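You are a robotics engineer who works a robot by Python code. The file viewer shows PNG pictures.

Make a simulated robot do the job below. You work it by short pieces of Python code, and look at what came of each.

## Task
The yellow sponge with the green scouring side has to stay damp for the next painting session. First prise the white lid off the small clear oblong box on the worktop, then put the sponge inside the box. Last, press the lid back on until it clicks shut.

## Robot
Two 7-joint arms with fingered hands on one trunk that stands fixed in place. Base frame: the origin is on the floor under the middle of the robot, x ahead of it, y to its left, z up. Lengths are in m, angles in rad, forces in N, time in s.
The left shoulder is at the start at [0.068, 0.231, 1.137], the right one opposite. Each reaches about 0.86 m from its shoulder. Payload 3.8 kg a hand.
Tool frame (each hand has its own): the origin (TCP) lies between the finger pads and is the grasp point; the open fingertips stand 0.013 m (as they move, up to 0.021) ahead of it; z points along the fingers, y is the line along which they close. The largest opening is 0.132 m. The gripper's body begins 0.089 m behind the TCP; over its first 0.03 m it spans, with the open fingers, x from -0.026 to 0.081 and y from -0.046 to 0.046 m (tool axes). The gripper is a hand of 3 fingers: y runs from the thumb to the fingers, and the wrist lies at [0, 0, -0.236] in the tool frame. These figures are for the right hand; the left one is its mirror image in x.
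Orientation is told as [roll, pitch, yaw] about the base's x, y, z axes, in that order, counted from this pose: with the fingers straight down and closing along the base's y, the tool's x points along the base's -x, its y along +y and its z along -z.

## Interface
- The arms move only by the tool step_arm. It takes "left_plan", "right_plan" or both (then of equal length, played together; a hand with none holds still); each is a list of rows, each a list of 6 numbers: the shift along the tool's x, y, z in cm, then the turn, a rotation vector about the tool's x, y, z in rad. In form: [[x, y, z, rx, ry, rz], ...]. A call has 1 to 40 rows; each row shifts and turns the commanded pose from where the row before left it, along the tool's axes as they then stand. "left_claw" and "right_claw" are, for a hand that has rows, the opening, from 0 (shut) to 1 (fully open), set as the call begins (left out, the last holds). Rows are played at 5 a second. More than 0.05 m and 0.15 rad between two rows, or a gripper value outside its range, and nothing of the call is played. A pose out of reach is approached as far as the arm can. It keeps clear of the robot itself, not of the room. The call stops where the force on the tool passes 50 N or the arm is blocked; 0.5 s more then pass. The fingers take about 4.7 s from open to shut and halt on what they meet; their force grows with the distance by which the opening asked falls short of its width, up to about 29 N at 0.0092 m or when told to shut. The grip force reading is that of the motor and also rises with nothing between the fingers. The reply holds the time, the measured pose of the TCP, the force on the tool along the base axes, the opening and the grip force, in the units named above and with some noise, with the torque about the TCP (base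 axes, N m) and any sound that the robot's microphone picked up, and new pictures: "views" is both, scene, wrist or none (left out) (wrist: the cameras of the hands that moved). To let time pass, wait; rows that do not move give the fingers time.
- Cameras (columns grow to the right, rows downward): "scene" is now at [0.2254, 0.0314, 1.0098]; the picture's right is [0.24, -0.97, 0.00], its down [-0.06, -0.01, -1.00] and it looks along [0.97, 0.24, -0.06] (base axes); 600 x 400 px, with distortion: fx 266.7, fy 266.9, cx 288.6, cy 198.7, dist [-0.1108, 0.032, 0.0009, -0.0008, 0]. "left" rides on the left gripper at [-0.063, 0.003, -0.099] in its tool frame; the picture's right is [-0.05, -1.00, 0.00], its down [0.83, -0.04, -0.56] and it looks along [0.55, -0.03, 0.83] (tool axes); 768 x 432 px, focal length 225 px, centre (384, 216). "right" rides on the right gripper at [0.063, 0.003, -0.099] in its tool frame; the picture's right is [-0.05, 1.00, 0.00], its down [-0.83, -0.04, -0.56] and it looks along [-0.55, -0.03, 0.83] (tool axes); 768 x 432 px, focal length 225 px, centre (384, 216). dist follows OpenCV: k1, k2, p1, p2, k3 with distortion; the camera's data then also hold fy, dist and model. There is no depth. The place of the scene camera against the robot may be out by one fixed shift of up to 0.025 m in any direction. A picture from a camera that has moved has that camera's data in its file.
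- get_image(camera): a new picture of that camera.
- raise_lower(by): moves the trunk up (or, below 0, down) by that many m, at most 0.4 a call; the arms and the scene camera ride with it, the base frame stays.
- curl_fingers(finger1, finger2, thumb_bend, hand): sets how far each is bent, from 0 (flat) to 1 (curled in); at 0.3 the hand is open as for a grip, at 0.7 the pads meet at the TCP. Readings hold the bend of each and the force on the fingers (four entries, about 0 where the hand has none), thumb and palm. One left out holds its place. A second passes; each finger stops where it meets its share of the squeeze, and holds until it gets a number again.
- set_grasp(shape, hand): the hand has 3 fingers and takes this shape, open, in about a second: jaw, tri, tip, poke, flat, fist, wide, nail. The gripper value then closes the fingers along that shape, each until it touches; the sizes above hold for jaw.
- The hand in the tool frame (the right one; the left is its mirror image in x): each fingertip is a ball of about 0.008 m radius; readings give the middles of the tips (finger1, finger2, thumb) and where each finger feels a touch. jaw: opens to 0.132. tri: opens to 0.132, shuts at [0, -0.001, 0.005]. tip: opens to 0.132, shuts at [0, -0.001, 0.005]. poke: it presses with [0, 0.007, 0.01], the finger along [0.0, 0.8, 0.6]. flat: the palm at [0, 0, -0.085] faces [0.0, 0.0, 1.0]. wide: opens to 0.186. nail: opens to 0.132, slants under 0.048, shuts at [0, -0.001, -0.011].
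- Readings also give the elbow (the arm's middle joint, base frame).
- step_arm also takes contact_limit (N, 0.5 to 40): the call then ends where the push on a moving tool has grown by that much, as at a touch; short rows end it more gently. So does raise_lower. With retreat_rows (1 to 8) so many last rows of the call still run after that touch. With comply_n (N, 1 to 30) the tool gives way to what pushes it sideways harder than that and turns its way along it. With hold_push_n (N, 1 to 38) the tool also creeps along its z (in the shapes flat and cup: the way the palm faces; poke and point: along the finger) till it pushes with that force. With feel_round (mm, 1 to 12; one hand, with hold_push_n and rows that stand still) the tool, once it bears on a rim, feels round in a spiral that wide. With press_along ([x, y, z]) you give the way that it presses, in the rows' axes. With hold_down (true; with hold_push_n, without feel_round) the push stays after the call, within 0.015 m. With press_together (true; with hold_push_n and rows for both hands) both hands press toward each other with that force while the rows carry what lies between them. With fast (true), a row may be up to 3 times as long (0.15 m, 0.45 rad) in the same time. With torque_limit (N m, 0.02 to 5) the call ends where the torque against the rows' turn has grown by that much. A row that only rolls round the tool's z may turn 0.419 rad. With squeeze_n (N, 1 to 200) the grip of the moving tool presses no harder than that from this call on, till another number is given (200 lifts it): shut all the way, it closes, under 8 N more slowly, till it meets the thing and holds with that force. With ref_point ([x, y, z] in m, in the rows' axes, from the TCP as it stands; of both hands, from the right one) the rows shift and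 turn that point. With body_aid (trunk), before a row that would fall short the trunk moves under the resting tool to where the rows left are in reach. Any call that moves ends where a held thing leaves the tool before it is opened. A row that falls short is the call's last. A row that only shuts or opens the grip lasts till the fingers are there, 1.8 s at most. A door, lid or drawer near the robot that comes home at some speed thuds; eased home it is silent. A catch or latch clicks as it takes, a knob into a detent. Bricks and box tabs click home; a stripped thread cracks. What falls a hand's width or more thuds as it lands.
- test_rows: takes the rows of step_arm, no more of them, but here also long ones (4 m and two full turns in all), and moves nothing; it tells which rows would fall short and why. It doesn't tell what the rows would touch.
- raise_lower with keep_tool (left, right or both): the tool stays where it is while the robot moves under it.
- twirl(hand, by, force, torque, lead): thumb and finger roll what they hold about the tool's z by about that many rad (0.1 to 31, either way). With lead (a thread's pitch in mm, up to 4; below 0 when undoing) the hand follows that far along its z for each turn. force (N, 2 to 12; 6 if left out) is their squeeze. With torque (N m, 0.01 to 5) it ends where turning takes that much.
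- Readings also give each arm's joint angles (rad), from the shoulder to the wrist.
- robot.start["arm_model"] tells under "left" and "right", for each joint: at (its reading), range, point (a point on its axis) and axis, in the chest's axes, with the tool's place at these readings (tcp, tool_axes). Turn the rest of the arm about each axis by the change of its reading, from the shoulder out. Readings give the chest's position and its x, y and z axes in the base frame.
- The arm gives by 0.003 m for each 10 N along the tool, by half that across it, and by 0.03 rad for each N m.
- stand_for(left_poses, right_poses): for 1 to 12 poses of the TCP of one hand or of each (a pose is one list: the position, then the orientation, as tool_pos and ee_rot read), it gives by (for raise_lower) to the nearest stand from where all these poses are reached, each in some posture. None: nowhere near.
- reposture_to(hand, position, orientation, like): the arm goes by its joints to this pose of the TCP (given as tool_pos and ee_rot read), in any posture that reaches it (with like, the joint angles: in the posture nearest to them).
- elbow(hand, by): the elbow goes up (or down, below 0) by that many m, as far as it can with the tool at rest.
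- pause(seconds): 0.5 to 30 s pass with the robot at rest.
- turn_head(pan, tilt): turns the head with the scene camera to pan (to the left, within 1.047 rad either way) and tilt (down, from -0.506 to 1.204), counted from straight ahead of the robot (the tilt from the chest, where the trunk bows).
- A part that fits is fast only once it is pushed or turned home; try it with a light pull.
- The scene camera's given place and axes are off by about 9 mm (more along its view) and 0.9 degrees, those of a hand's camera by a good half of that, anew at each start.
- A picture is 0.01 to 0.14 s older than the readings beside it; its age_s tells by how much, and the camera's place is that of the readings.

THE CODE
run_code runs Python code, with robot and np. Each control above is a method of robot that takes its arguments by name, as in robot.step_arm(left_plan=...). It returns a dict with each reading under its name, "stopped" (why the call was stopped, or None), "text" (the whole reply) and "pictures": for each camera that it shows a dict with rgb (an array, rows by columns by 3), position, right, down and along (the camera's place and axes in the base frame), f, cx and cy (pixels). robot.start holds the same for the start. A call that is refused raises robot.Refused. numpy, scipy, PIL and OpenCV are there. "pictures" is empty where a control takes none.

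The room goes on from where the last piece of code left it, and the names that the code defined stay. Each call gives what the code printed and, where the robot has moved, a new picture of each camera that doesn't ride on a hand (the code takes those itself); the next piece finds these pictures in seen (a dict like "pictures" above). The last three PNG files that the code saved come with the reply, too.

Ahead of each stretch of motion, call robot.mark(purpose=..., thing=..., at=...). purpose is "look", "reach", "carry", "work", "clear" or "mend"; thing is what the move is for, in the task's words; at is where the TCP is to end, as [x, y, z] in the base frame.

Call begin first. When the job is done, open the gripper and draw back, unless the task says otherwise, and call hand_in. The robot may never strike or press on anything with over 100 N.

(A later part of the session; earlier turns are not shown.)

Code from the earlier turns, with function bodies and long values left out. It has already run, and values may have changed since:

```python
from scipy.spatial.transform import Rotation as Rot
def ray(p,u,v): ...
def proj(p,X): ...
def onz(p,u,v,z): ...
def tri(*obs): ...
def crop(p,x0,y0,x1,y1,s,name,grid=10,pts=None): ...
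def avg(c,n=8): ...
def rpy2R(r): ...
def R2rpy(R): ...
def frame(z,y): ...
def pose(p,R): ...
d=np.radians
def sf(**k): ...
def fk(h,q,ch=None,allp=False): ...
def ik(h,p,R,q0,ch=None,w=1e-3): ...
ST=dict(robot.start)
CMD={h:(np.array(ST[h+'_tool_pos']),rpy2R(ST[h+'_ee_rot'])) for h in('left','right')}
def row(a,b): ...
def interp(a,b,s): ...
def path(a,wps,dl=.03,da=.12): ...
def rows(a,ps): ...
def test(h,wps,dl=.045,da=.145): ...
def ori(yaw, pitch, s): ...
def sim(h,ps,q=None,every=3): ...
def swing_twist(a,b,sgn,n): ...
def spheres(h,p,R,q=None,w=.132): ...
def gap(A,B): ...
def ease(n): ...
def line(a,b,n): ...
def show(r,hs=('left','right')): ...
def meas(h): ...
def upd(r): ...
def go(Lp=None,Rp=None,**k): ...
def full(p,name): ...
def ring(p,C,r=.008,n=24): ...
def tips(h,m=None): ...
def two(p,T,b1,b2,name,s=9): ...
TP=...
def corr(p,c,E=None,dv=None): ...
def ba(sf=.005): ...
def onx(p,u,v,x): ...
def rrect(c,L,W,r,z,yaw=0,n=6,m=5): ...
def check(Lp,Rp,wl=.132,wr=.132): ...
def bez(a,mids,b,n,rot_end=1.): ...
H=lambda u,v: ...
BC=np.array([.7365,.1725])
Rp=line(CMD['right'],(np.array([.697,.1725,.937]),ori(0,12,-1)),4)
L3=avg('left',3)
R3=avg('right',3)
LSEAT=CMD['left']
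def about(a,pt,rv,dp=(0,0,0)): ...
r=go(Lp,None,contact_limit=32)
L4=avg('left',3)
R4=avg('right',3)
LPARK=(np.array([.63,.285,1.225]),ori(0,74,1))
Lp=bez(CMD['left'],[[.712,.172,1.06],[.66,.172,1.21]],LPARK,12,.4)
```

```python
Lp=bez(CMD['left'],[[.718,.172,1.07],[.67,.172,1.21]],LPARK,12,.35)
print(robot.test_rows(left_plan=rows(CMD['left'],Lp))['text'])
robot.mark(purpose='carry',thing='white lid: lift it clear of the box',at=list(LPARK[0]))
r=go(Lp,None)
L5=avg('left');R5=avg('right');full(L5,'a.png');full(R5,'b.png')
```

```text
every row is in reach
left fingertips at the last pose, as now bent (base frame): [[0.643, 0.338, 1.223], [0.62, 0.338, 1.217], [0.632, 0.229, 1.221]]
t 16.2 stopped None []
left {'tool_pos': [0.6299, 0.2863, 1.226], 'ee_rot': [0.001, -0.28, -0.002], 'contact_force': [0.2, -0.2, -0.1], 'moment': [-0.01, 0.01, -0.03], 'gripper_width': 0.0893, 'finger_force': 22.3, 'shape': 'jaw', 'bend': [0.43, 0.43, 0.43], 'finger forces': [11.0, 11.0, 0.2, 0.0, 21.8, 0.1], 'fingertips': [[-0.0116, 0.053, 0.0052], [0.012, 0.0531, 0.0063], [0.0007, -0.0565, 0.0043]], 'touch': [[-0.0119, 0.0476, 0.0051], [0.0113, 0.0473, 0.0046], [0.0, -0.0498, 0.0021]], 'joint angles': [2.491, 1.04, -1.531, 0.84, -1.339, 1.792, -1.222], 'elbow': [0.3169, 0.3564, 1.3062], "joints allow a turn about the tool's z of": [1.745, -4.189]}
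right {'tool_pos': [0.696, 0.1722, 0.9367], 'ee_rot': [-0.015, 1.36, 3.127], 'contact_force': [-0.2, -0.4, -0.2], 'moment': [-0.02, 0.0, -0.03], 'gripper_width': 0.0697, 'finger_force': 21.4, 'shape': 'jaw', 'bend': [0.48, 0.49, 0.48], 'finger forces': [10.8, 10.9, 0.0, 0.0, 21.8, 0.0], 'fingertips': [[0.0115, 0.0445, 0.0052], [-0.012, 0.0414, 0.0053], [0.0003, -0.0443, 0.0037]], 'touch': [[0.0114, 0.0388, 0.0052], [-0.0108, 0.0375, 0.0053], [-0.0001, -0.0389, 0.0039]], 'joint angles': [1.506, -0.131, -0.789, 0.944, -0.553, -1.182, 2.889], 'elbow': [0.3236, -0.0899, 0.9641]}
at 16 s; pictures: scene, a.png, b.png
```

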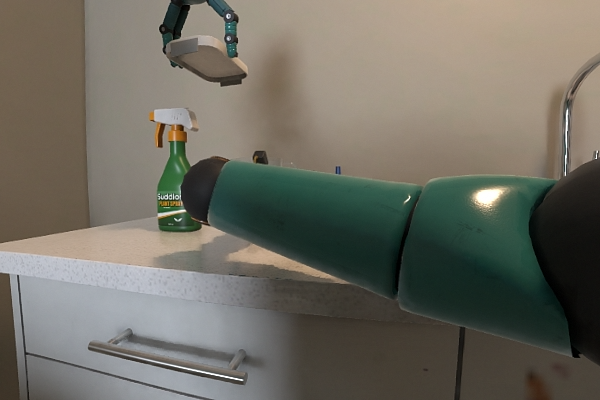

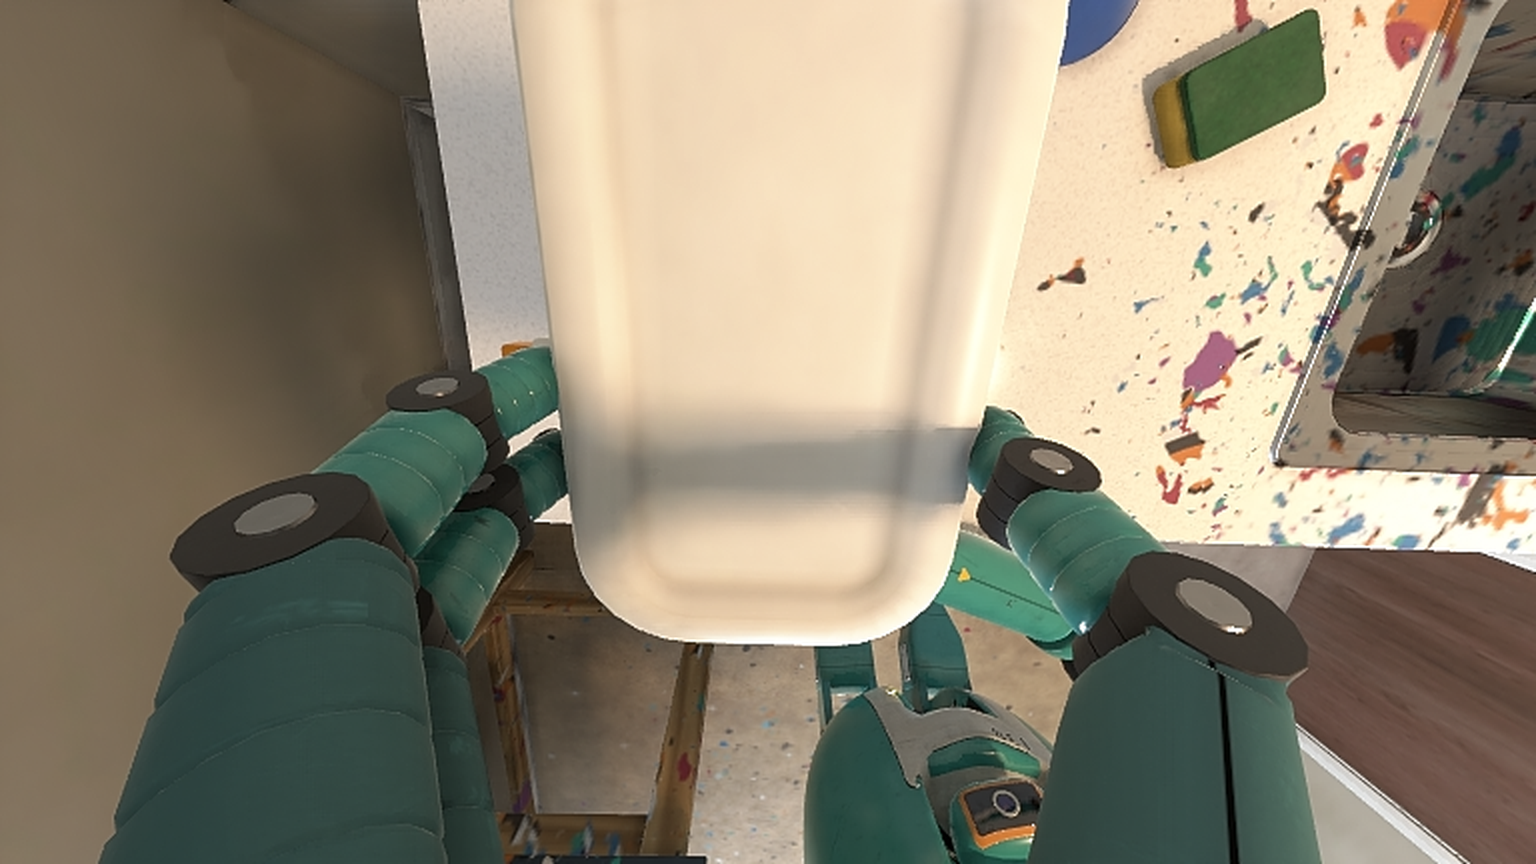

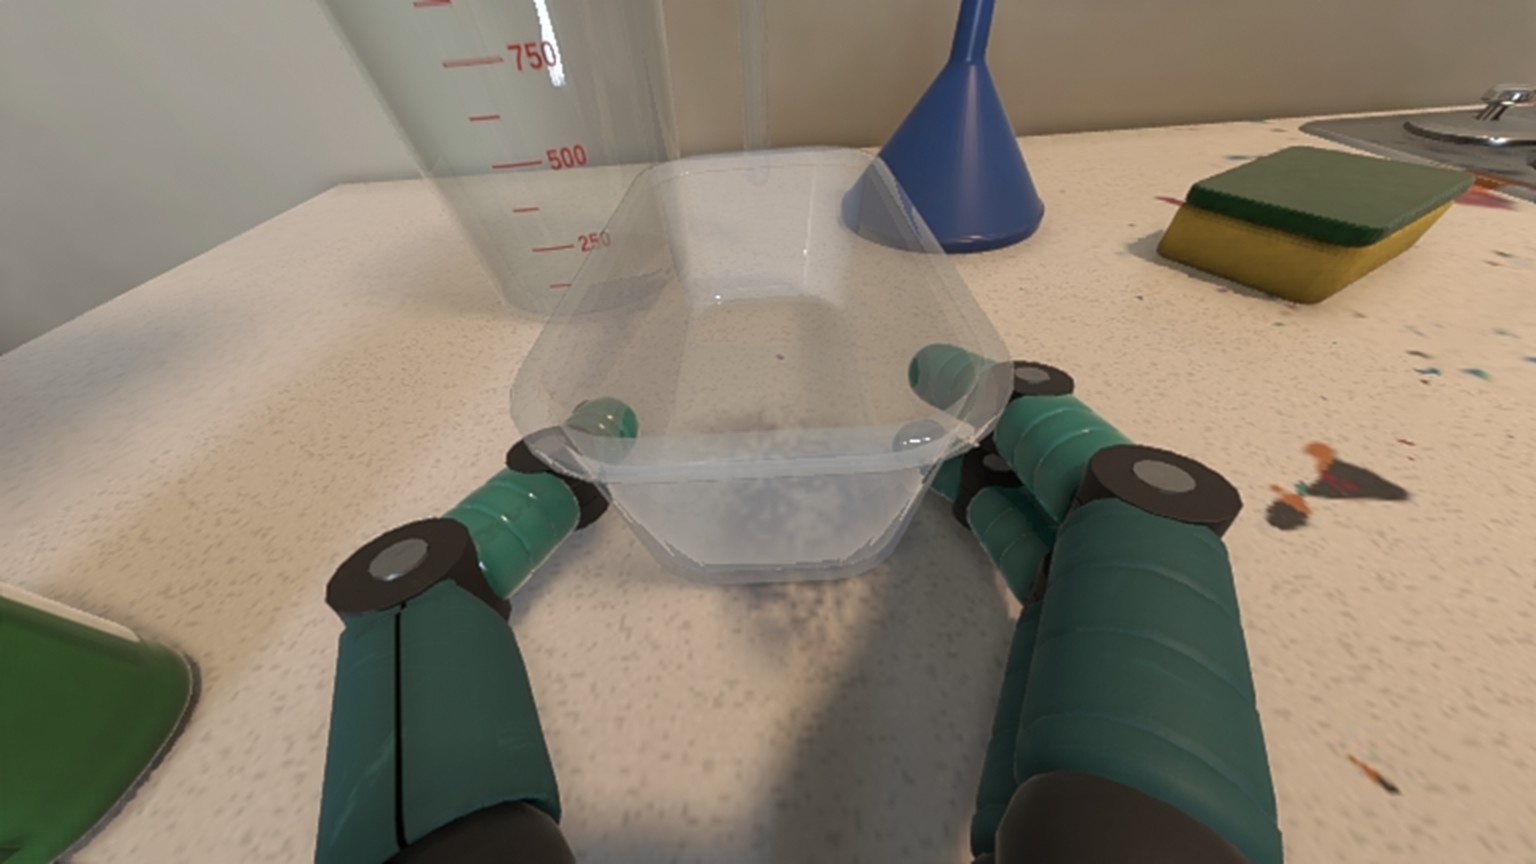

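```python
s,V=ba();EE=s.x[:21].reshape(3,7);ZT=s.x[21]
c5=corr(R5,'right');l5=corr(L5,'left')
for z in(.969,.972,.975):print(z,[onz(c5,*H(*uv),z)[:2] for uv in[(770,458),(770,149),(512,385),(600,230),(1010,355),(925,222)]])
sp=[tri((l5,*H(*a)),(V['R1'],*b))for a,b in(((1184,72),(516.5,76)),((1320,2),(568.5,55.5)),((1328,96),(613,75.5)),((1200,163),(558,99)))];print(sp)
SC=np.array([.8245,-.0715]);M=np.vstack([rrect(SC,.096,.064,.007,.942,-60,3,3),rrect(SC,.096,.064,.007,ZT,-60,3,3)])
crop(L5,560,0,680,100,8,'a.png',pts=proj(l5,M));crop(R5,560,60,750,160,6,'b.png',pts=proj(c5,M))
u=np.array([.5,-.866,0]);G=np.r_[SC,.932]-.018*u
q0=np.array([1.82,.24,-.8,.7,.37,-1.4,2.7])
for pit in(25,30,35,40,45):
    o=[]
    for yw in(-15,-20,-25,-30,-35,-40):
        q,e=ik('right',G,ori(yw,pit,-1),q0);o.append((yw,round(e,3),round(q[3],2)))
    print(pit,[(a,float(b),float(c)) for a,b,c in o])
for pit in(35,40,45,50,55):
    o=[]
    for yw in(0,10,20,30):
        q,e=ik('right',np.array([.70,.172,.995]),ori(yw,pit,-1),q0);o.append((yw,round(e,3),round(q[3],2)))
    print('place',pit,[(a,float(b),float(c)) for a,b,c in o])
```

```text
rms 0.4828260434076505 1.848926100585517 ztop 0.9118623600970696 0.00072372559509939
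[[-0.0011  0.0163 -0.0134  0.0025  0.0013  0.01    0.0017]
 [ 0.0007 -0.0021 -0.0025 -0.0003 -0.0084  0.0011  0.0039]
 [ 0.0019 -0.0052  0.0064 -0.0022 -0.0027  0.0077 -0.0006]]
[[-0.      0.0001 -0.      0.0001  0.      0.0003]
 [ 0.0003 -0.0005  0.      0.002   0.0009 -0.0006]
 [-0.0004  0.0004 -0.0002 -0.0016 -0.0011  0.0007]
 [ 0.0003 -0.0003  0.0002  0.0001 -0.0007  0.0001]
 [ 0.0001  0.      0.0001 -0.0004 -0.0005 -0.0001]
 [-0.0002  0.0001 -0.     -0.0003  0.0005  0.0005]]
[[0.897  0.0702 1.0362]
 [0.6544 0.1483 0.973 ]
 [0.6531 0.1487 0.9523]
 [0.6549 0.1986 0.9727]]
0.969 [array([0.6577, 0.1698]), array([0.8231, 0.1682]), array([0.6786, 0.218 ]), array([0.7504, 0.2197]), array([0.6797, 0.126 ]), array([0.7409, 0.1263])]
0.972 [array([0.6551, 0.1696]), array([0.8109, 0.1682]), array([0.6748, 0.2151]), array([0.7425, 0.2167]), array([0.6759, 0.1284]), array([0.7335, 0.1286])]
0.975 [array([0.6525, 0.1695]), array([0.7987, 0.1681]), array([0.671 , 0.2121]), array([0.7345, 0.2136]), array([0.672 , 0.1308]), array([0.726, 0.131])]
[(array([ 0.8279, -0.0138,  0.9432]), [0.0006, 0.0006]), (array([ 0.8714, -0.0938,  0.9461]), [0.0007, 0.0007]), (array([ 0.8182, -0.1265,  0.9437]), [0.0002, 0.0002]), (array([ 0.7706, -0.0441,  0.9442]), [0.0009, 0.0009])]
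25 [(-15, 0.0, 0.85), (-20, 0.0, 0.72), (-25, 0.0, 0.51), (-30, 0.005, 0.19), (-35, 0.016, 0.19), (-40, 0.028, 0.19)]
30 [(-15, 0.0, 0.8), (-20, 0.0, 0.66), (-25, 0.0, 0.42), (-30, 0.007, 0.19), (-35, 0.018, 0.19), (-40, 0.028, 0.19)]
35 [(-15, 0.0, 0.72), (-20, 0.0, 0.57), (-25, 0.001, 0.2), (-30, 0.01, 0.19), (-35, 0.02, 0.19), (-40, 0.03, 0.19)]
40 [(-15, 0.0, 0.6), (-20, 0.0, 0.4), (-25, 0.006, 0.19), (-30, 0.014, 0.19), (-35, 0.023, 0.19), (-40, 0.033, 0.19)]
45 [(-15, 0.0, 0.38), (-20, 0.004, 0.19), (-25, 0.012, 0.19), (-30, 0.019, 0.19), (-35, 0.027, 0.19), (-40, 0.036, 0.19)]
place 35 [(0, 0.0, 0.81), (10, 0.0, 1.0), (20, 0.0, 1.1), (30, 0.0, 1.15)]
place 40 [(0, 0.0, 0.71), (10, 0.0, 0.9), (20, 0.0, 1.01), (30, 0.0, 1.05)]
place 45 [(0, 0.0, 0.54), (10, 0.0, 0.77), (20, 0.0, 0.89), (30, 0.0, 0.93)]
place 50 [(0, 0.002, 0.19), (10, 0.0, 0.59), (20, 0.0, 0.72), (30, 0.0, 0.78)]
place 55 [(0, 0.011, 0.19), (10, 0.002, 0.19), (20, 0.0, 0.46), (30, 0.0, 0.54)]
at 16 s; pictures: a.png, b.png
```

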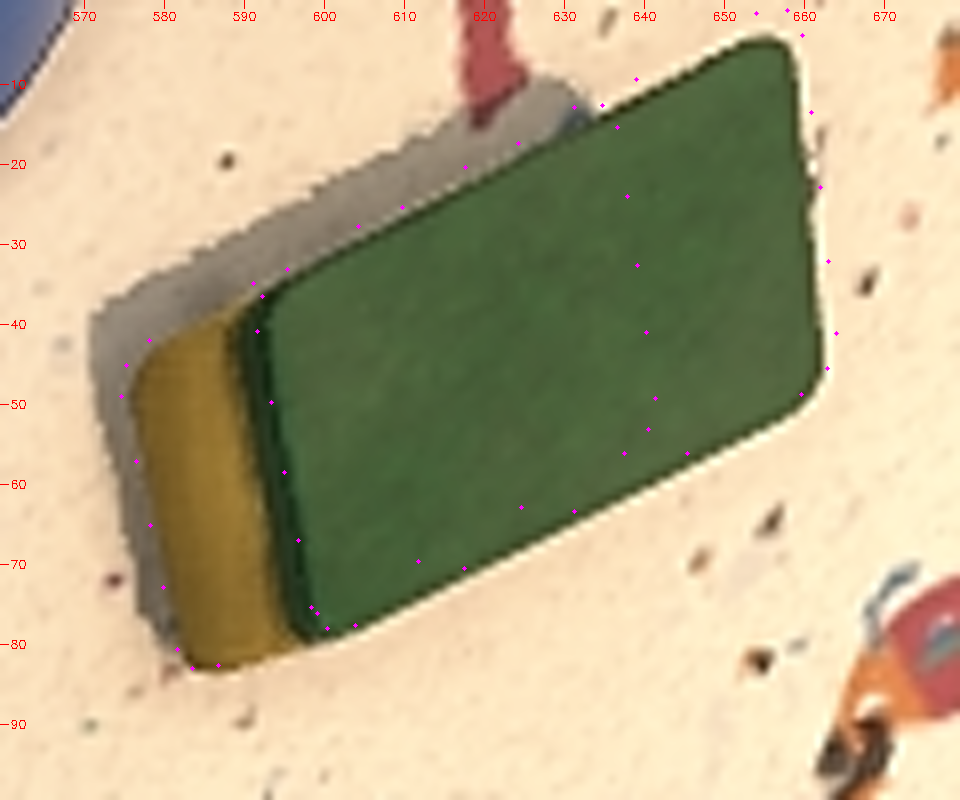

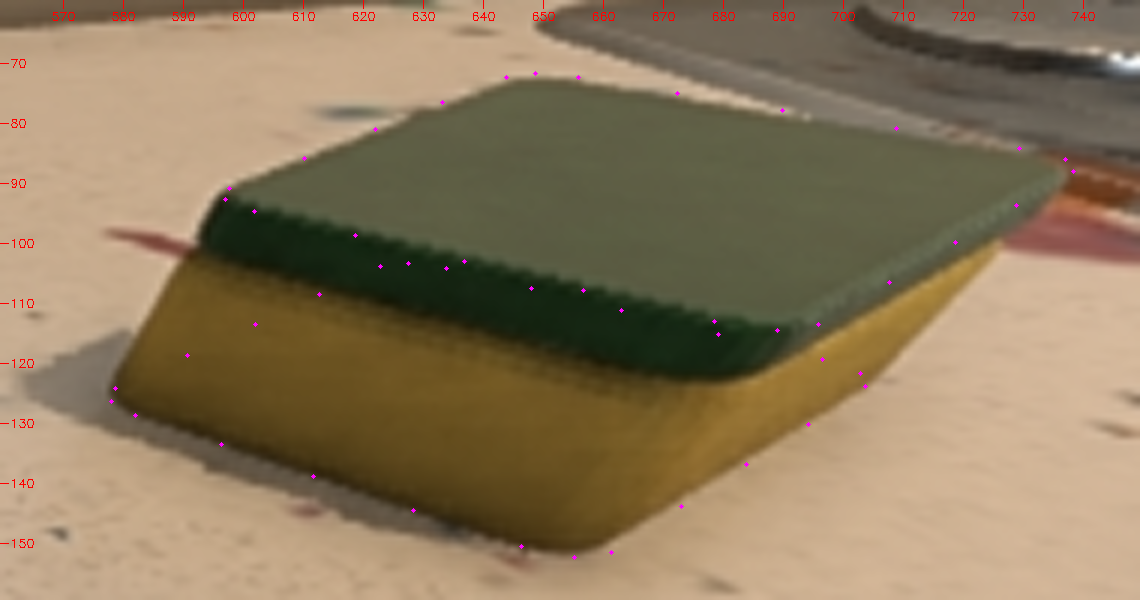

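```python
SC=np.array([.823,-.070]);SY=-60.5
def uv(y):return np.array([np.cos(d(y)),np.sin(d(y))]),np.array([-np.sin(d(y)),np.cos(d(y))])
def push(c,y,T,rho,mu):
    c=c.copy()
    for a,b in zip(T,T[1:]):
        u,v=uv(y);B=np.stack([u,v],1);p=B.T@(b-c)
        pen=.0395-p[1]
        if pen<=0:continue
        vv=B.T@(b-a);vv[1]=-pen;r=np.array([p[0],.0315]);k=np.array([-r[1],r[0]])
        A=np.eye(2)+np.outer(k,k)/rho**2;f=np.linalg.solve(A,vv)
        if abs(f[0])>-mu*f[1]:
            f=np.array([np.sign(f[0])*mu,-1]);f*=vv[1]/(A@f)[1]
        c+=B@f;y+=np.degrees(k@f/rho**2)
    u,v=uv(y);return c,round(y,1),round((T[-1]-c)@u,3)
u,v=uv(SY);a,t=uv(-20);T0=SC-.028*u+.0455*v
for back in(.02,.03,.04):
    T=[T0-back*a*s-.035*t*s for s in np.linspace(0,1,200)]
    print(back,[push(SC,SY,T,rho,mu) for rho in(.031,.055) for mu in(.5,1.3)])
RG=ori(-20,42,-1);G0=np.r_[T0-.0755*t-.003*a,.9345];print(G0)
RPRE=(G0+[-.012,.004,.045],RG)
Rp=[CMD['right']]*3+bez(CMD['right'],[[.57,.18,.94],[.58,.06,1.07]],RPRE,16)
BOXP=np.vstack([np.c_[rrect(BC,.156,.09,.02,z,0,5,10),np.zeros(60)] for z in(.972,.965)]+[np.c_[rrect(BC,.144,.08,.02,z,0,5,10),np.zeros(60)] for z in(.95,.94,.93,.92)])
print([round(gap(spheres('right',*x,w=min(.132,.075+.0056*i)),BOXP),3) for i,x in enumerate(Rp)])
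check(None,Rp+line(RPRE,(G0,RG),3),.097,.132)
print(np.abs(np.linalg.norm(np.array(rows(CMD['right'],Rp))[:,:3],axis=1)).max())
```

```text
0.02 [(array([ 0.8094, -0.0947]), np.float64(-42.1), np.float64(-0.024)), (array([ 0.8095, -0.0949]), np.float64(-42.2), np.float64(-0.024)), (array([ 0.8034, -0.094 ]), np.float64(-51.1), np.float64(-0.026)), (array([ 0.8034, -0.094 ]), np.float64(-51.1), np.float64(-0.026))]
0.03 [(array([ 0.808 , -0.0921]), np.float64(-32.2), np.float64(-0.024)), (array([ 0.808 , -0.0921]), np.float64(-32.2), np.float64(-0.024)), (array([ 0.7986, -0.092 ]), np.float64(-45.6), np.float64(-0.026)), (array([ 0.7986, -0.092 ]), np.float64(-45.6), np.float64(-0.026))]
0.04 [(array([ 0.8059, -0.0881]), np.float64(-22.8), np.float64(-0.024)), (array([ 0.8058, -0.088 ]), np.float64(-22.7), np.float64(-0.024)), (array([ 0.7936, -0.0894]), np.float64(-40.2), np.float64(-0.026)), (array([ 0.7936, -0.0894]), np.float64(-40.2), np.float64(-0.026))]
[ 0.8202 -0.0931  0.9345]
[np.float64(-0.006), np.float64(-0.003), np.float64(-0.001), np.float64(0.002), np.float64(0.005), np.float64(0.012), np.float64(0.014), np.float64(0.015), np.float64(0.017), np.float64(0.018), np.float64(0.018), np.float64(0.019), np.float64(0.024), np.float64(0.038), np.float64(0.058), np.float64(0.08), np.float64(0.1), np.float64(0.116), np.float64(0.13)]
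gaps hands,bottle,jug,funnel,top [ 0.1495  0.0419  0.0667  0.0416 -0.0181] [10  4  0 21  7]
L [ 2.4889  1.0412 -1.5304  0.8442 -1.3369  1.7914 -1.2185] [[0.3144 0.3576 1.3057]
 [0.5648 0.285  1.4522]]
R [ 1.757   0.1335 -0.2495  0.5169 -0.1324 -1.193   2.4421] [[ 0.3832 -0.1531  1.0594]
 [ 0.6551 -0.0331  1.0926]]
every row is in reach
right fingertips at the last pose, as now bent (base frame): [[0.815, -0.14, 0.94], [0.8, -0.132, 0.922], [0.837, -0.054, 0.932]]
3.954158025168668
at 16 s; pictures: scene
```

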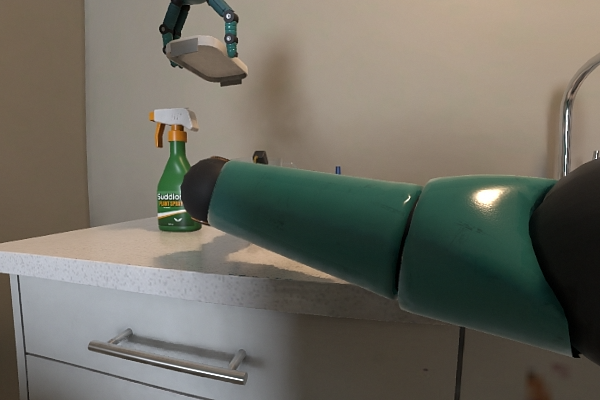

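```python
print(onz(V['R0'],400,154,ZT),onz(V['L2'],300,386,ZT))
def topgap(S,xe=.425): return (np.hypot(np.maximum(xe-S[:,0],0),np.maximum(S[:,2]-ZT,0))-S[:,3]).min()
T0=SC-.031*u+.0455*v;G0=np.r_[T0-.0755*t-.003*a,.9345];RPRE=(G0+[-.008,.003,.04],RG)
Rp=[CMD['right']]*4+bez(CMD['right'],[[.57,.18,.945],[.60,.06,1.08]],RPRE,16)
q=np.array(ST['right_joint angles'])
for i,x in enumerate(Rp):
    q,e=ik('right',*x,q);S=spheres('right',*x,q,min(.132,.075+.0056*i));print(x[0],q.round(2),round(e,4),round(topgap(S[-9:]),3),round(topgap(S[:-9]),3),round(gap(S,BOXP),3),fk('right',q,allp=True)[2][3])
print(robot.test_rows(right_plan=rows(CMD['right'],Rp))['text'])
```

```text
[ 0.428  -0.0567  0.9119] [0.4253 0.2734 0.9119]
[0.697  0.1725 0.937 ] [ 1.52 -0.14 -0.79  0.93 -0.56 -1.18  2.89] 0.0 0.018 0.0 -0.006 [ 0.3208 -0.0883  0.9656]
[0.697  0.1725 0.937 ] [ 1.52 -0.14 -0.79  0.93 -0.56 -1.18  2.89] 0.0 0.018 0.0 -0.003 [ 0.3208 -0.0883  0.9656]
[0.697  0.1725 0.937 ] [ 1.52 -0.14 -0.79  0.93 -0.56 -1.18  2.89] 0.0 0.018 0.0 -0.001 [ 0.3208 -0.0883  0.9656]
[0.697  0.1725 0.937 ] [ 1.52 -0.14 -0.79  0.93 -0.56 -1.18  2.89] 0.0 0.018 0.0 0.002 [ 0.3208 -0.0883  0.9656]
[0.6836 0.1728 0.9384] [ 1.5  -0.14 -0.79  0.99 -0.55 -1.24  2.86] 0.0 0.022 0.002 0.005 [ 0.3181 -0.0893  0.9602]
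[0.6683 0.1718 0.9415] [ 1.48 -0.14 -0.78  1.06 -0.54 -1.31  2.83] 0.0 0.028 0.004 0.008 [ 0.3152 -0.0902  0.9548]
[0.653  0.1684 0.9468] [ 1.46 -0.15 -0.77  1.13 -0.52 -1.39  2.79] 0.0 0.038 0.009 0.014 [ 0.3128 -0.091   0.9504]
[0.6392 0.1621 0.9545] [ 1.45 -0.15 -0.76  1.21 -0.51 -1.47  2.75] 0.0 0.048 0.017 0.013 [ 0.3116 -0.0922  0.9477]
[0.6287 0.1523 0.9644] [ 1.44 -0.14 -0.73  1.28 -0.49 -1.55  2.71] 0.0 0.056 0.026 0.013 [ 0.3121 -0.0939  0.9469]
[0.6226 0.1387 0.9756] [ 1.44 -0.13 -0.7   1.34 -0.47 -1.62  2.66] 0.0 0.06 0.037 0.013 [ 0.3147 -0.0968  0.9482]
[0.6219 0.1214 0.9874] [ 1.45 -0.12 -0.66  1.39 -0.44 -1.68  2.62] 0.0 0.06 0.049 0.014 [ 0.3195 -0.1011  0.9516]
[0.6272 0.1006 0.9983] [ 1.47 -0.09 -0.6   1.42 -0.4  -1.73  2.58] 0.0 0.058 0.06 0.017 [ 0.3262 -0.1074  0.9568]
[0.6387 0.0771 1.0072] [ 1.49 -0.06 -0.55  1.43 -0.36 -1.76  2.54] 0.0 0.054 0.069 0.022 [ 0.3342 -0.1157  0.9635]
[0.656  0.0515 1.0129] [ 1.51 -0.02 -0.49  1.42 -0.32 -1.77  2.5 ] 0.0 0.051 0.075 0.028 [ 0.343  -0.1256  0.9713]
[0.6783 0.0248 1.0146] [ 1.53  0.02 -0.43  1.37 -0.28 -1.75  2.47] 0.0 0.05 0.077 0.04 [ 0.3517 -0.1363  0.9802]
[ 0.7045 -0.0019  1.0121] [ 1.56  0.06 -0.37  1.29 -0.24 -1.7   2.45] 0.0 0.052 0.074 0.059 [ 0.36   -0.1466  0.9906]
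[ 0.7328 -0.0275  1.0057] [ 1.59  0.09 -0.33  1.18 -0.2  -1.64  2.43] 0.0 0.058 0.068 0.079 [ 0.3676 -0.1552  1.003 ]
[ 0.7614 -0.051   0.9962] [ 1.63  0.12 -0.29  1.03 -0.16 -1.55  2.42] 0.0 0.068 0.059 0.098 [ 0.3746 -0.1605  1.0185]
[ 0.7881 -0.0713  0.9852] [ 1.69  0.14 -0.26  0.86 -0.14 -1.44  2.41] 0.0 0.084 0.049 0.114 [ 0.3806 -0.1615  1.0382]
[ 0.8107 -0.0875  0.9745] [ 1.77  0.15 -0.24  0.64 -0.12 -1.32  2.41] 0.0 0.107 0.038 0.128 [ 0.385  -0.1569  1.0637]
every row is in reach
right fingertips at the last pose, as now bent (base frame): [[0.805, -0.134, 0.98], [0.791, -0.127, 0.962], [0.827, -0.048, 0.972]]
at 16 s; pictures: scene
```

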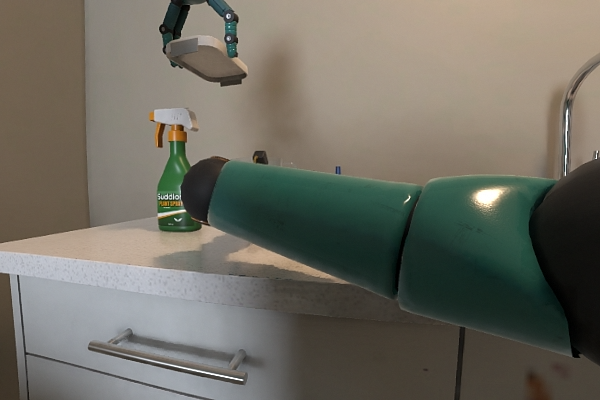

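```python
Rp=[CMD['right']]*4+bez(CMD['right'],[[.56,.185,.945],[.60,.06,1.09]],RPRE,16)
robot.mark(purpose='reach',thing='yellow sponge',at=list(G0))
r=go(None,Rp,right_claw=1)
R6=avg('right');S6=avg('scene');c6=corr(R6,'right')
M=np.vstack([rrect(SC,.094,.063,.007,.942,SY,3,3)])
crop(R6,130,60,650,400,2,'a.png',grid=20,pts=np.vstack([proj(c6,M)]+[ring(c6,c) for c in tips('right',(G0,RG))]))
crop(S6,235,175,325,245,12,'b.png',pts=proj(corr(S6,'scene'),np.vstack([rrect(BC,.156,.09,.02,.972),rrect(BC,.132,.068,.016,ZT+.003,1)])))
```

```text
t 22.1 stopped None []
left {'tool_pos': [0.631, 0.2859, 1.2252], 'ee_rot': [0.003, -0.28, -0.001], 'contact_force': [-0.5, -0.5, -0.2], 'moment': [-0.01, 0.02, -0.01], 'gripper_width': 0.0891, 'finger_force': 21.9, 'shape': 'jaw', 'bend': [0.43, 0.43, 0.43], 'finger forces': [11.0, 11.1, 0.0, 0.0, 22.3, 0.0], 'fingertips': [[-0.0116, 0.053, 0.0052], [0.012, 0.0531, 0.0063], [0.0007, -0.0565, 0.0043]], 'touch': [[-0.0124, 0.0484, 0.0052], [0.0113, 0.0472, 0.0047], [0.0006, -0.0502, 0.0021]], 'joint angles': [2.489, 1.037, -1.531, 0.836, -1.339, 1.792, -1.222], 'elbow': [0.3129, 0.359, 1.3066]}
right {'tool_pos': [0.8117, -0.0911, 0.9755], 'ee_rot': [0.001, 0.835, 2.789], 'contact_force': [0.2, 0.2, -0.3], 'moment': [0.01, 0.01, 0.01], 'gripper_width': 0.1321, 'finger_force': 0.1, 'shape': 'jaw', 'bend': [0.3, 0.3, 0.3], 'finger forces': [0.1, 0.0, 0.1, 0.0, 0.1, 0.1], 'fingertips': [[0.012, 0.0731, 0.005], [-0.0115, 0.0736, 0.0049], [-0.0006, -0.0749, 0.0048]], 'joint angles': [1.759, 0.145, -0.208, 0.649, -0.143, -1.325, 2.389], 'elbow': [0.3857, -0.1559, 1.0617], "joints allow a turn about the tool's z of": [0.698, -5.76]}
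at 22 s; pictures: scene, a.png, b.png
```

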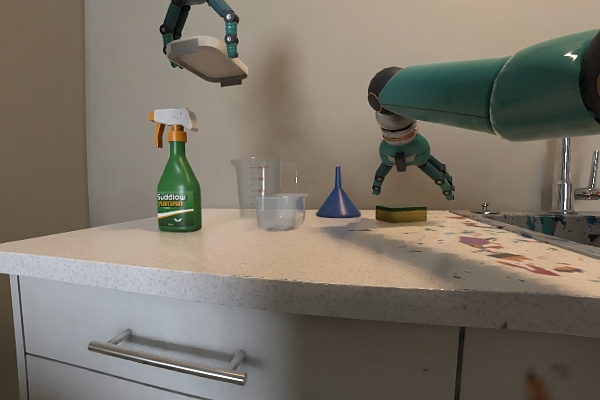

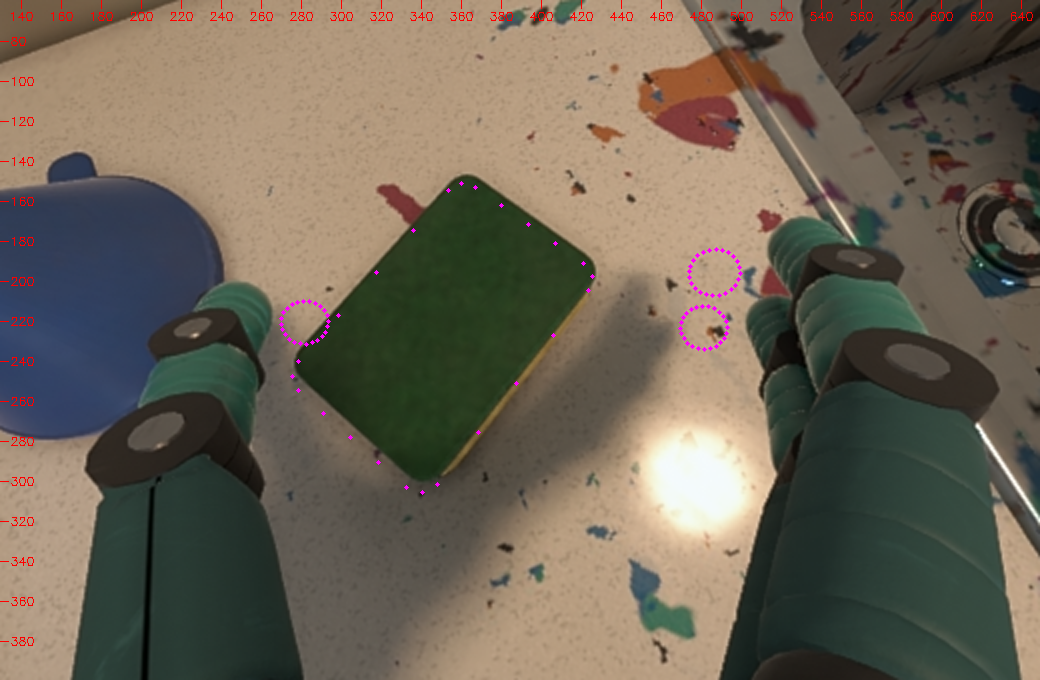

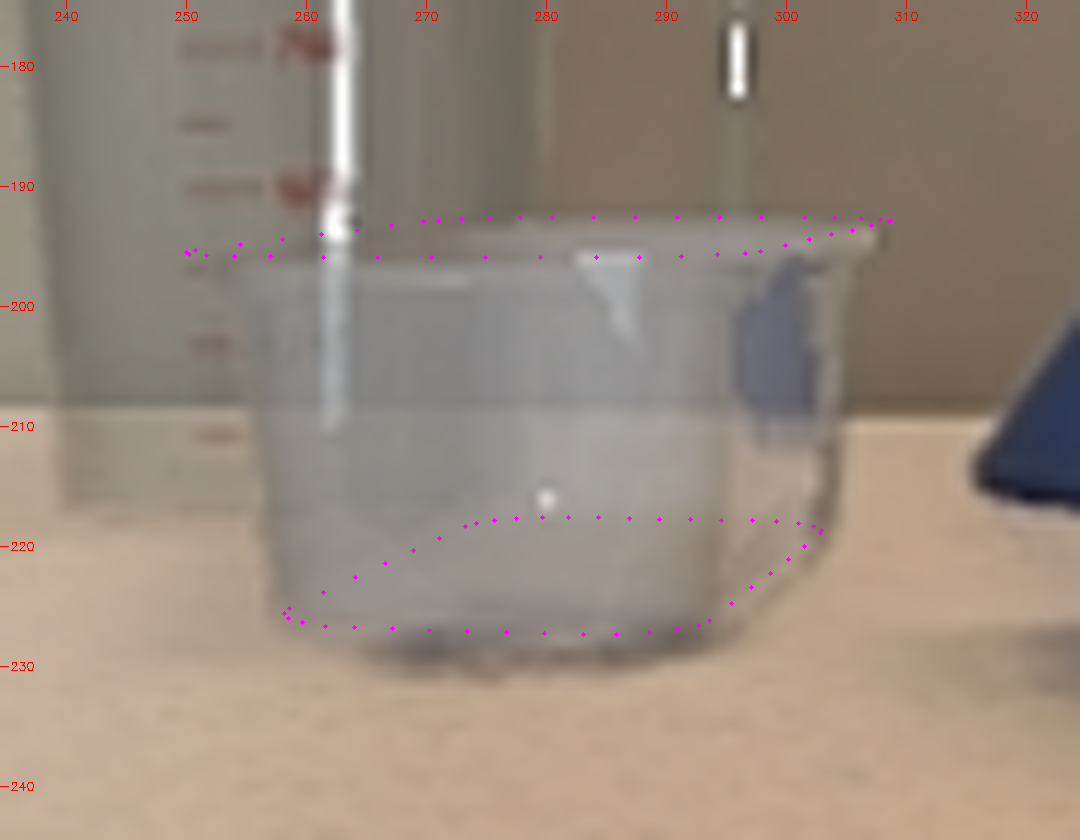

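```python
G0=G0+[.001,.0,0]
r=go(None,line(CMD['right'],(G0,RG),5),contact_limit=8);print(tips('right'))
if not r['stopped']:
    G1=G0+np.r_[-.04*a,0]
    r=go(None,[interp((G0,RG),(G1,RG),(i+1)/10) for i in range(10)],right_claw=.58)
    print(tips('right'))
R7=avg('right',4);c7=corr(R7,'right');crop(R7,180,60,600,340,3,'a.png',grid=20)
S7=avg('scene',4);crop(S7,360,160,470,240,10,'b.png')
```

```text
t 24.2 stopped None []
left {'tool_pos': [0.631, 0.2859, 1.2252], 'ee_rot': [0.003, -0.28, -0.001], 'contact_force': [-0.4, 0.2, -0.6], 'moment': [-0.02, 0.01, -0.02], 'gripper_width': 0.0891, 'finger_force': 21.7, 'shape': 'jaw', 'bend': [0.43, 0.43, 0.43], 'finger forces': [11.1, 11.2, 0.0, 0.0, 22.1, 0.1], 'fingertips': [[-0.0116, 0.053, 0.0052], [0.012, 0.0531, 0.0063], [0.0007, -0.0565, 0.0043]], 'touch': [[-0.0128, 0.0483, 0.0045], [0.0111, 0.0467, 0.0051], [-0.0002, -0.0495, 0.0023]], 'joint angles': [2.489, 1.037, -1.531, 0.836, -1.339, 1.792, -1.222], 'elbow': [0.3129, 0.359, 1.3066]}
right {'tool_pos': [0.8193, -0.0913, 0.9352], 'ee_rot': [-0.004, 0.837, 2.786], 'contact_force': [-0.5, 1.1, 1.7], 'moment': [0.08, -0.06, 0.02], 'gripper_width': 0.1321, 'finger_force': 0.1, 'shape': 'jaw', 'bend': [0.3, 0.3, 0.3], 'finger forces': [0.0, 0.1, 0.0, 0.1, 0.0, 0.0], 'fingertips': [[0.012, 0.0731, 0.005], [-0.0115, 0.0736, 0.0049], [-0.0006, -0.0749, 0.0048]], 'joint angles': [1.749, 0.124, -0.213, 0.534, -0.164, -1.204, 2.433], 'elbow': [0.3829, -0.1516, 1.0539], "joints allow a turn about the tool's z of": [0.698, -5.76]}
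[[ 0.8051 -0.164   0.9406]
 [ 0.7901 -0.1589  0.9232]
 [ 0.8481 -0.0221  0.9317]]
t 26.7 stopped None []
left {'tool_pos': [0.6309, 0.2857, 1.2252], 'ee_rot': [0.003, -0.28, -0.002], 'contact_force': [-0.4, 0.4, -0.6], 'moment': [0.01, 0.01, -0.01], 'gripper_width': 0.0891, 'finger_force': 22.0, 'shape': 'jaw', 'bend': [0.43, 0.43, 0.43], 'finger forces': [11.2, 11.1, 0.0, 0.0, 22.2, 0.1], 'fingertips': [[-0.0116, 0.053, 0.0052], [0.012, 0.0531, 0.0063], [0.0007, -0.0565, 0.0043]], 'touch': [[-0.0115, 0.0481, 0.0047], [0.0106, 0.0468, 0.005], [-0.0007, -0.0499, 0.0022]], 'joint angles': [2.489, 1.037, -1.531, 0.836, -1.339, 1.792, -1.222], 'elbow': [0.3129, 0.359, 1.3066]}
right {'tool_pos': [0.7811, -0.0777, 0.9347], 'ee_rot': [-0.002, 0.837, 2.786], 'contact_force': [1.7, -0.1, 2.9], 'moment': [0.07, -0.04, -0.01], 'gripper_width': 0.0531, 'finger_force': 1.6, 'shape': 'jaw', 'bend': [0.56, 0.53, 0.53], 'finger forces': [0.0, 0.0, 0.0, 0.0, 0.0, 0.0], 'fingertips': [[0.0121, 0.031, 0.0056], [-0.0124, 0.0356, 0.0049], [0.0002, -0.0358, 0.0042]], 'joint angles': [1.59, 0.129, -0.269, 0.895, -0.168, -1.419, 2.44], 'elbow': [0.3722, -0.1684, 1.0054], "joints allow a turn about the tool's z of": [0.698, -5.934]}
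[[ 0.7818 -0.111   0.9399]
 [ 0.7644 -0.1095  0.9222]
 [ 0.7966 -0.0452  0.9321]]
at 27 s; pictures: scene, a.png, b.png
```

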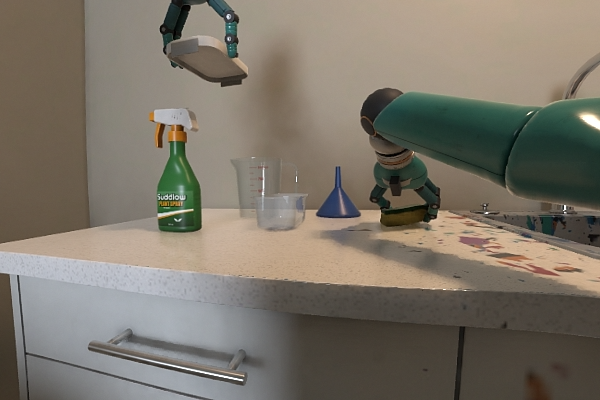

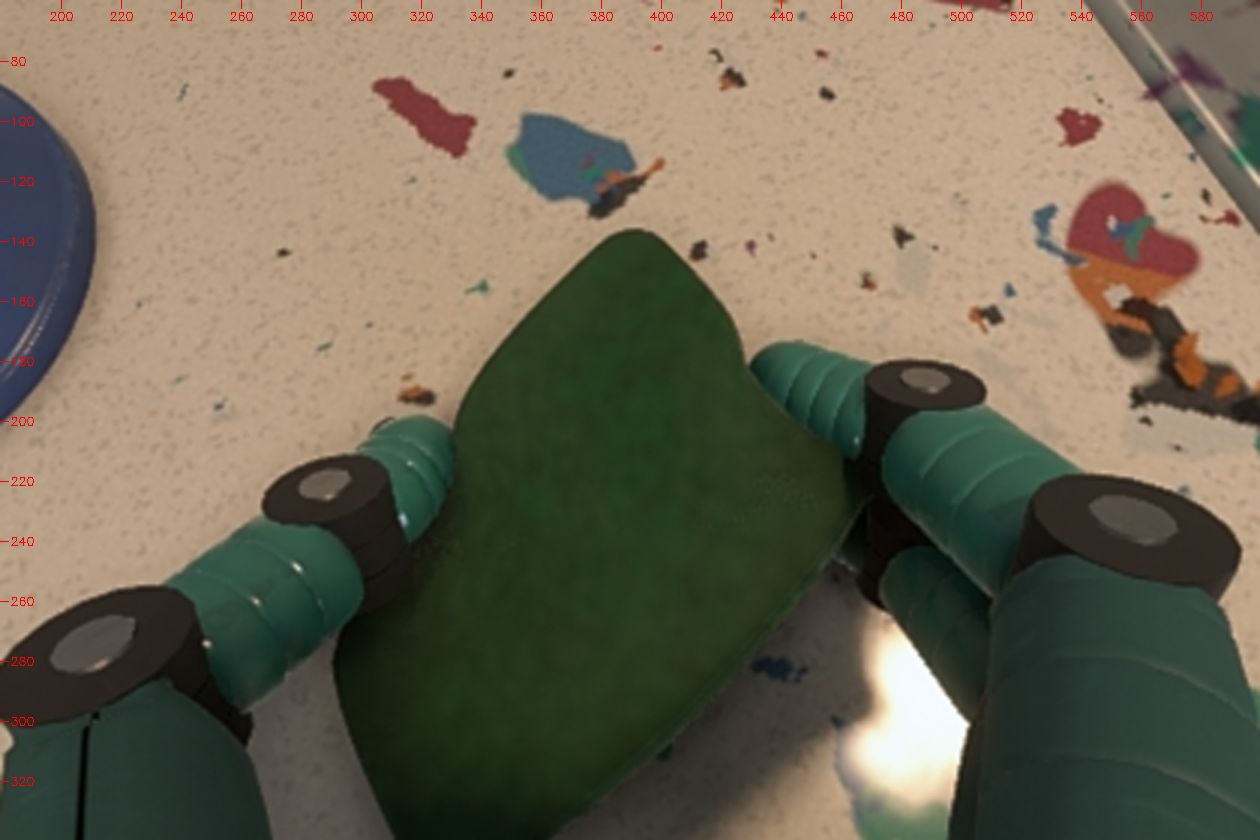

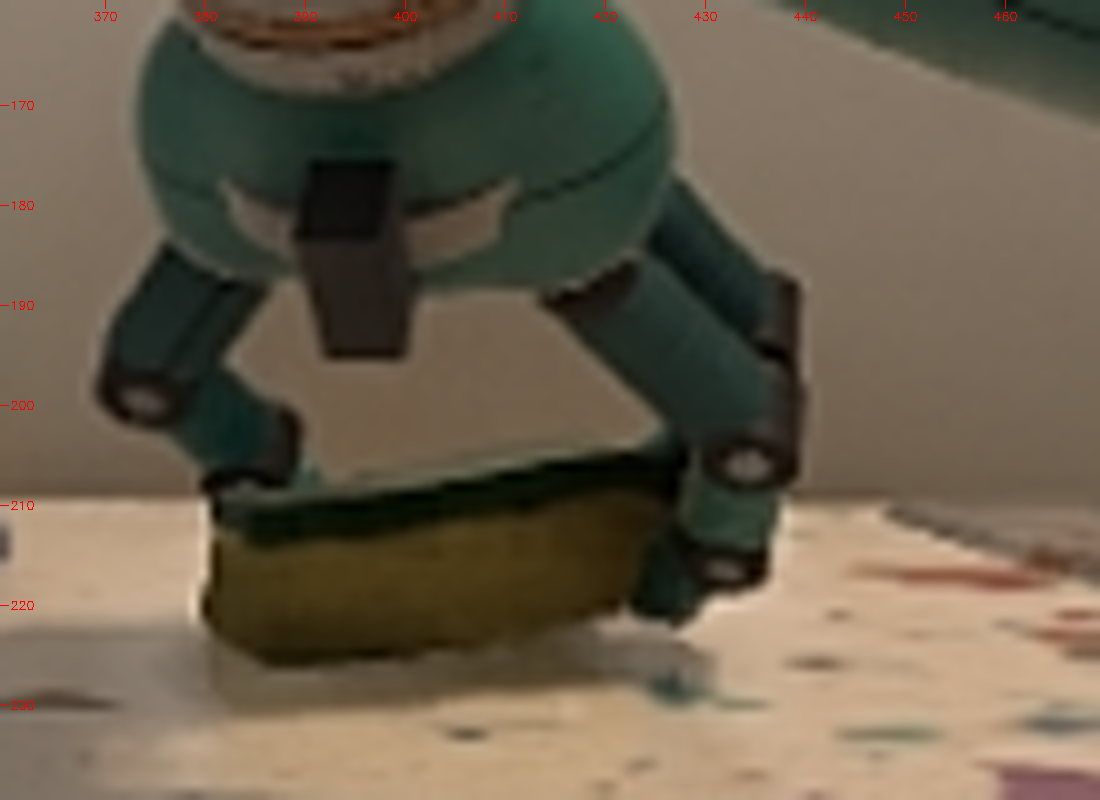

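```python
r=robot.get_image(camera='right');print(r['text'][:200])
R7=avg('right',4);c7=corr(R7,'right');crop(R7,180,80,600,432,3,'a.png',grid=20)
L7=avg('left');l7=corr(L7,'left');crop(L7,520,0,720,160,6,'b.png')
print([onz(c7,*x,.942) for x in((392,133),(468,225),(288,278),(365,338),(310,338))])
```

```text
taken
[array([ 0.8199, -0.0995,  0.942 ]), array([ 0.7593, -0.1135,  0.942 ]), array([ 0.7686, -0.0256,  0.942 ]), array([ 0.7317, -0.0502,  0.942 ]), array([ 0.7405, -0.0277,  0.942 ])]
at 27 s; pictures: a.png, b.png
```

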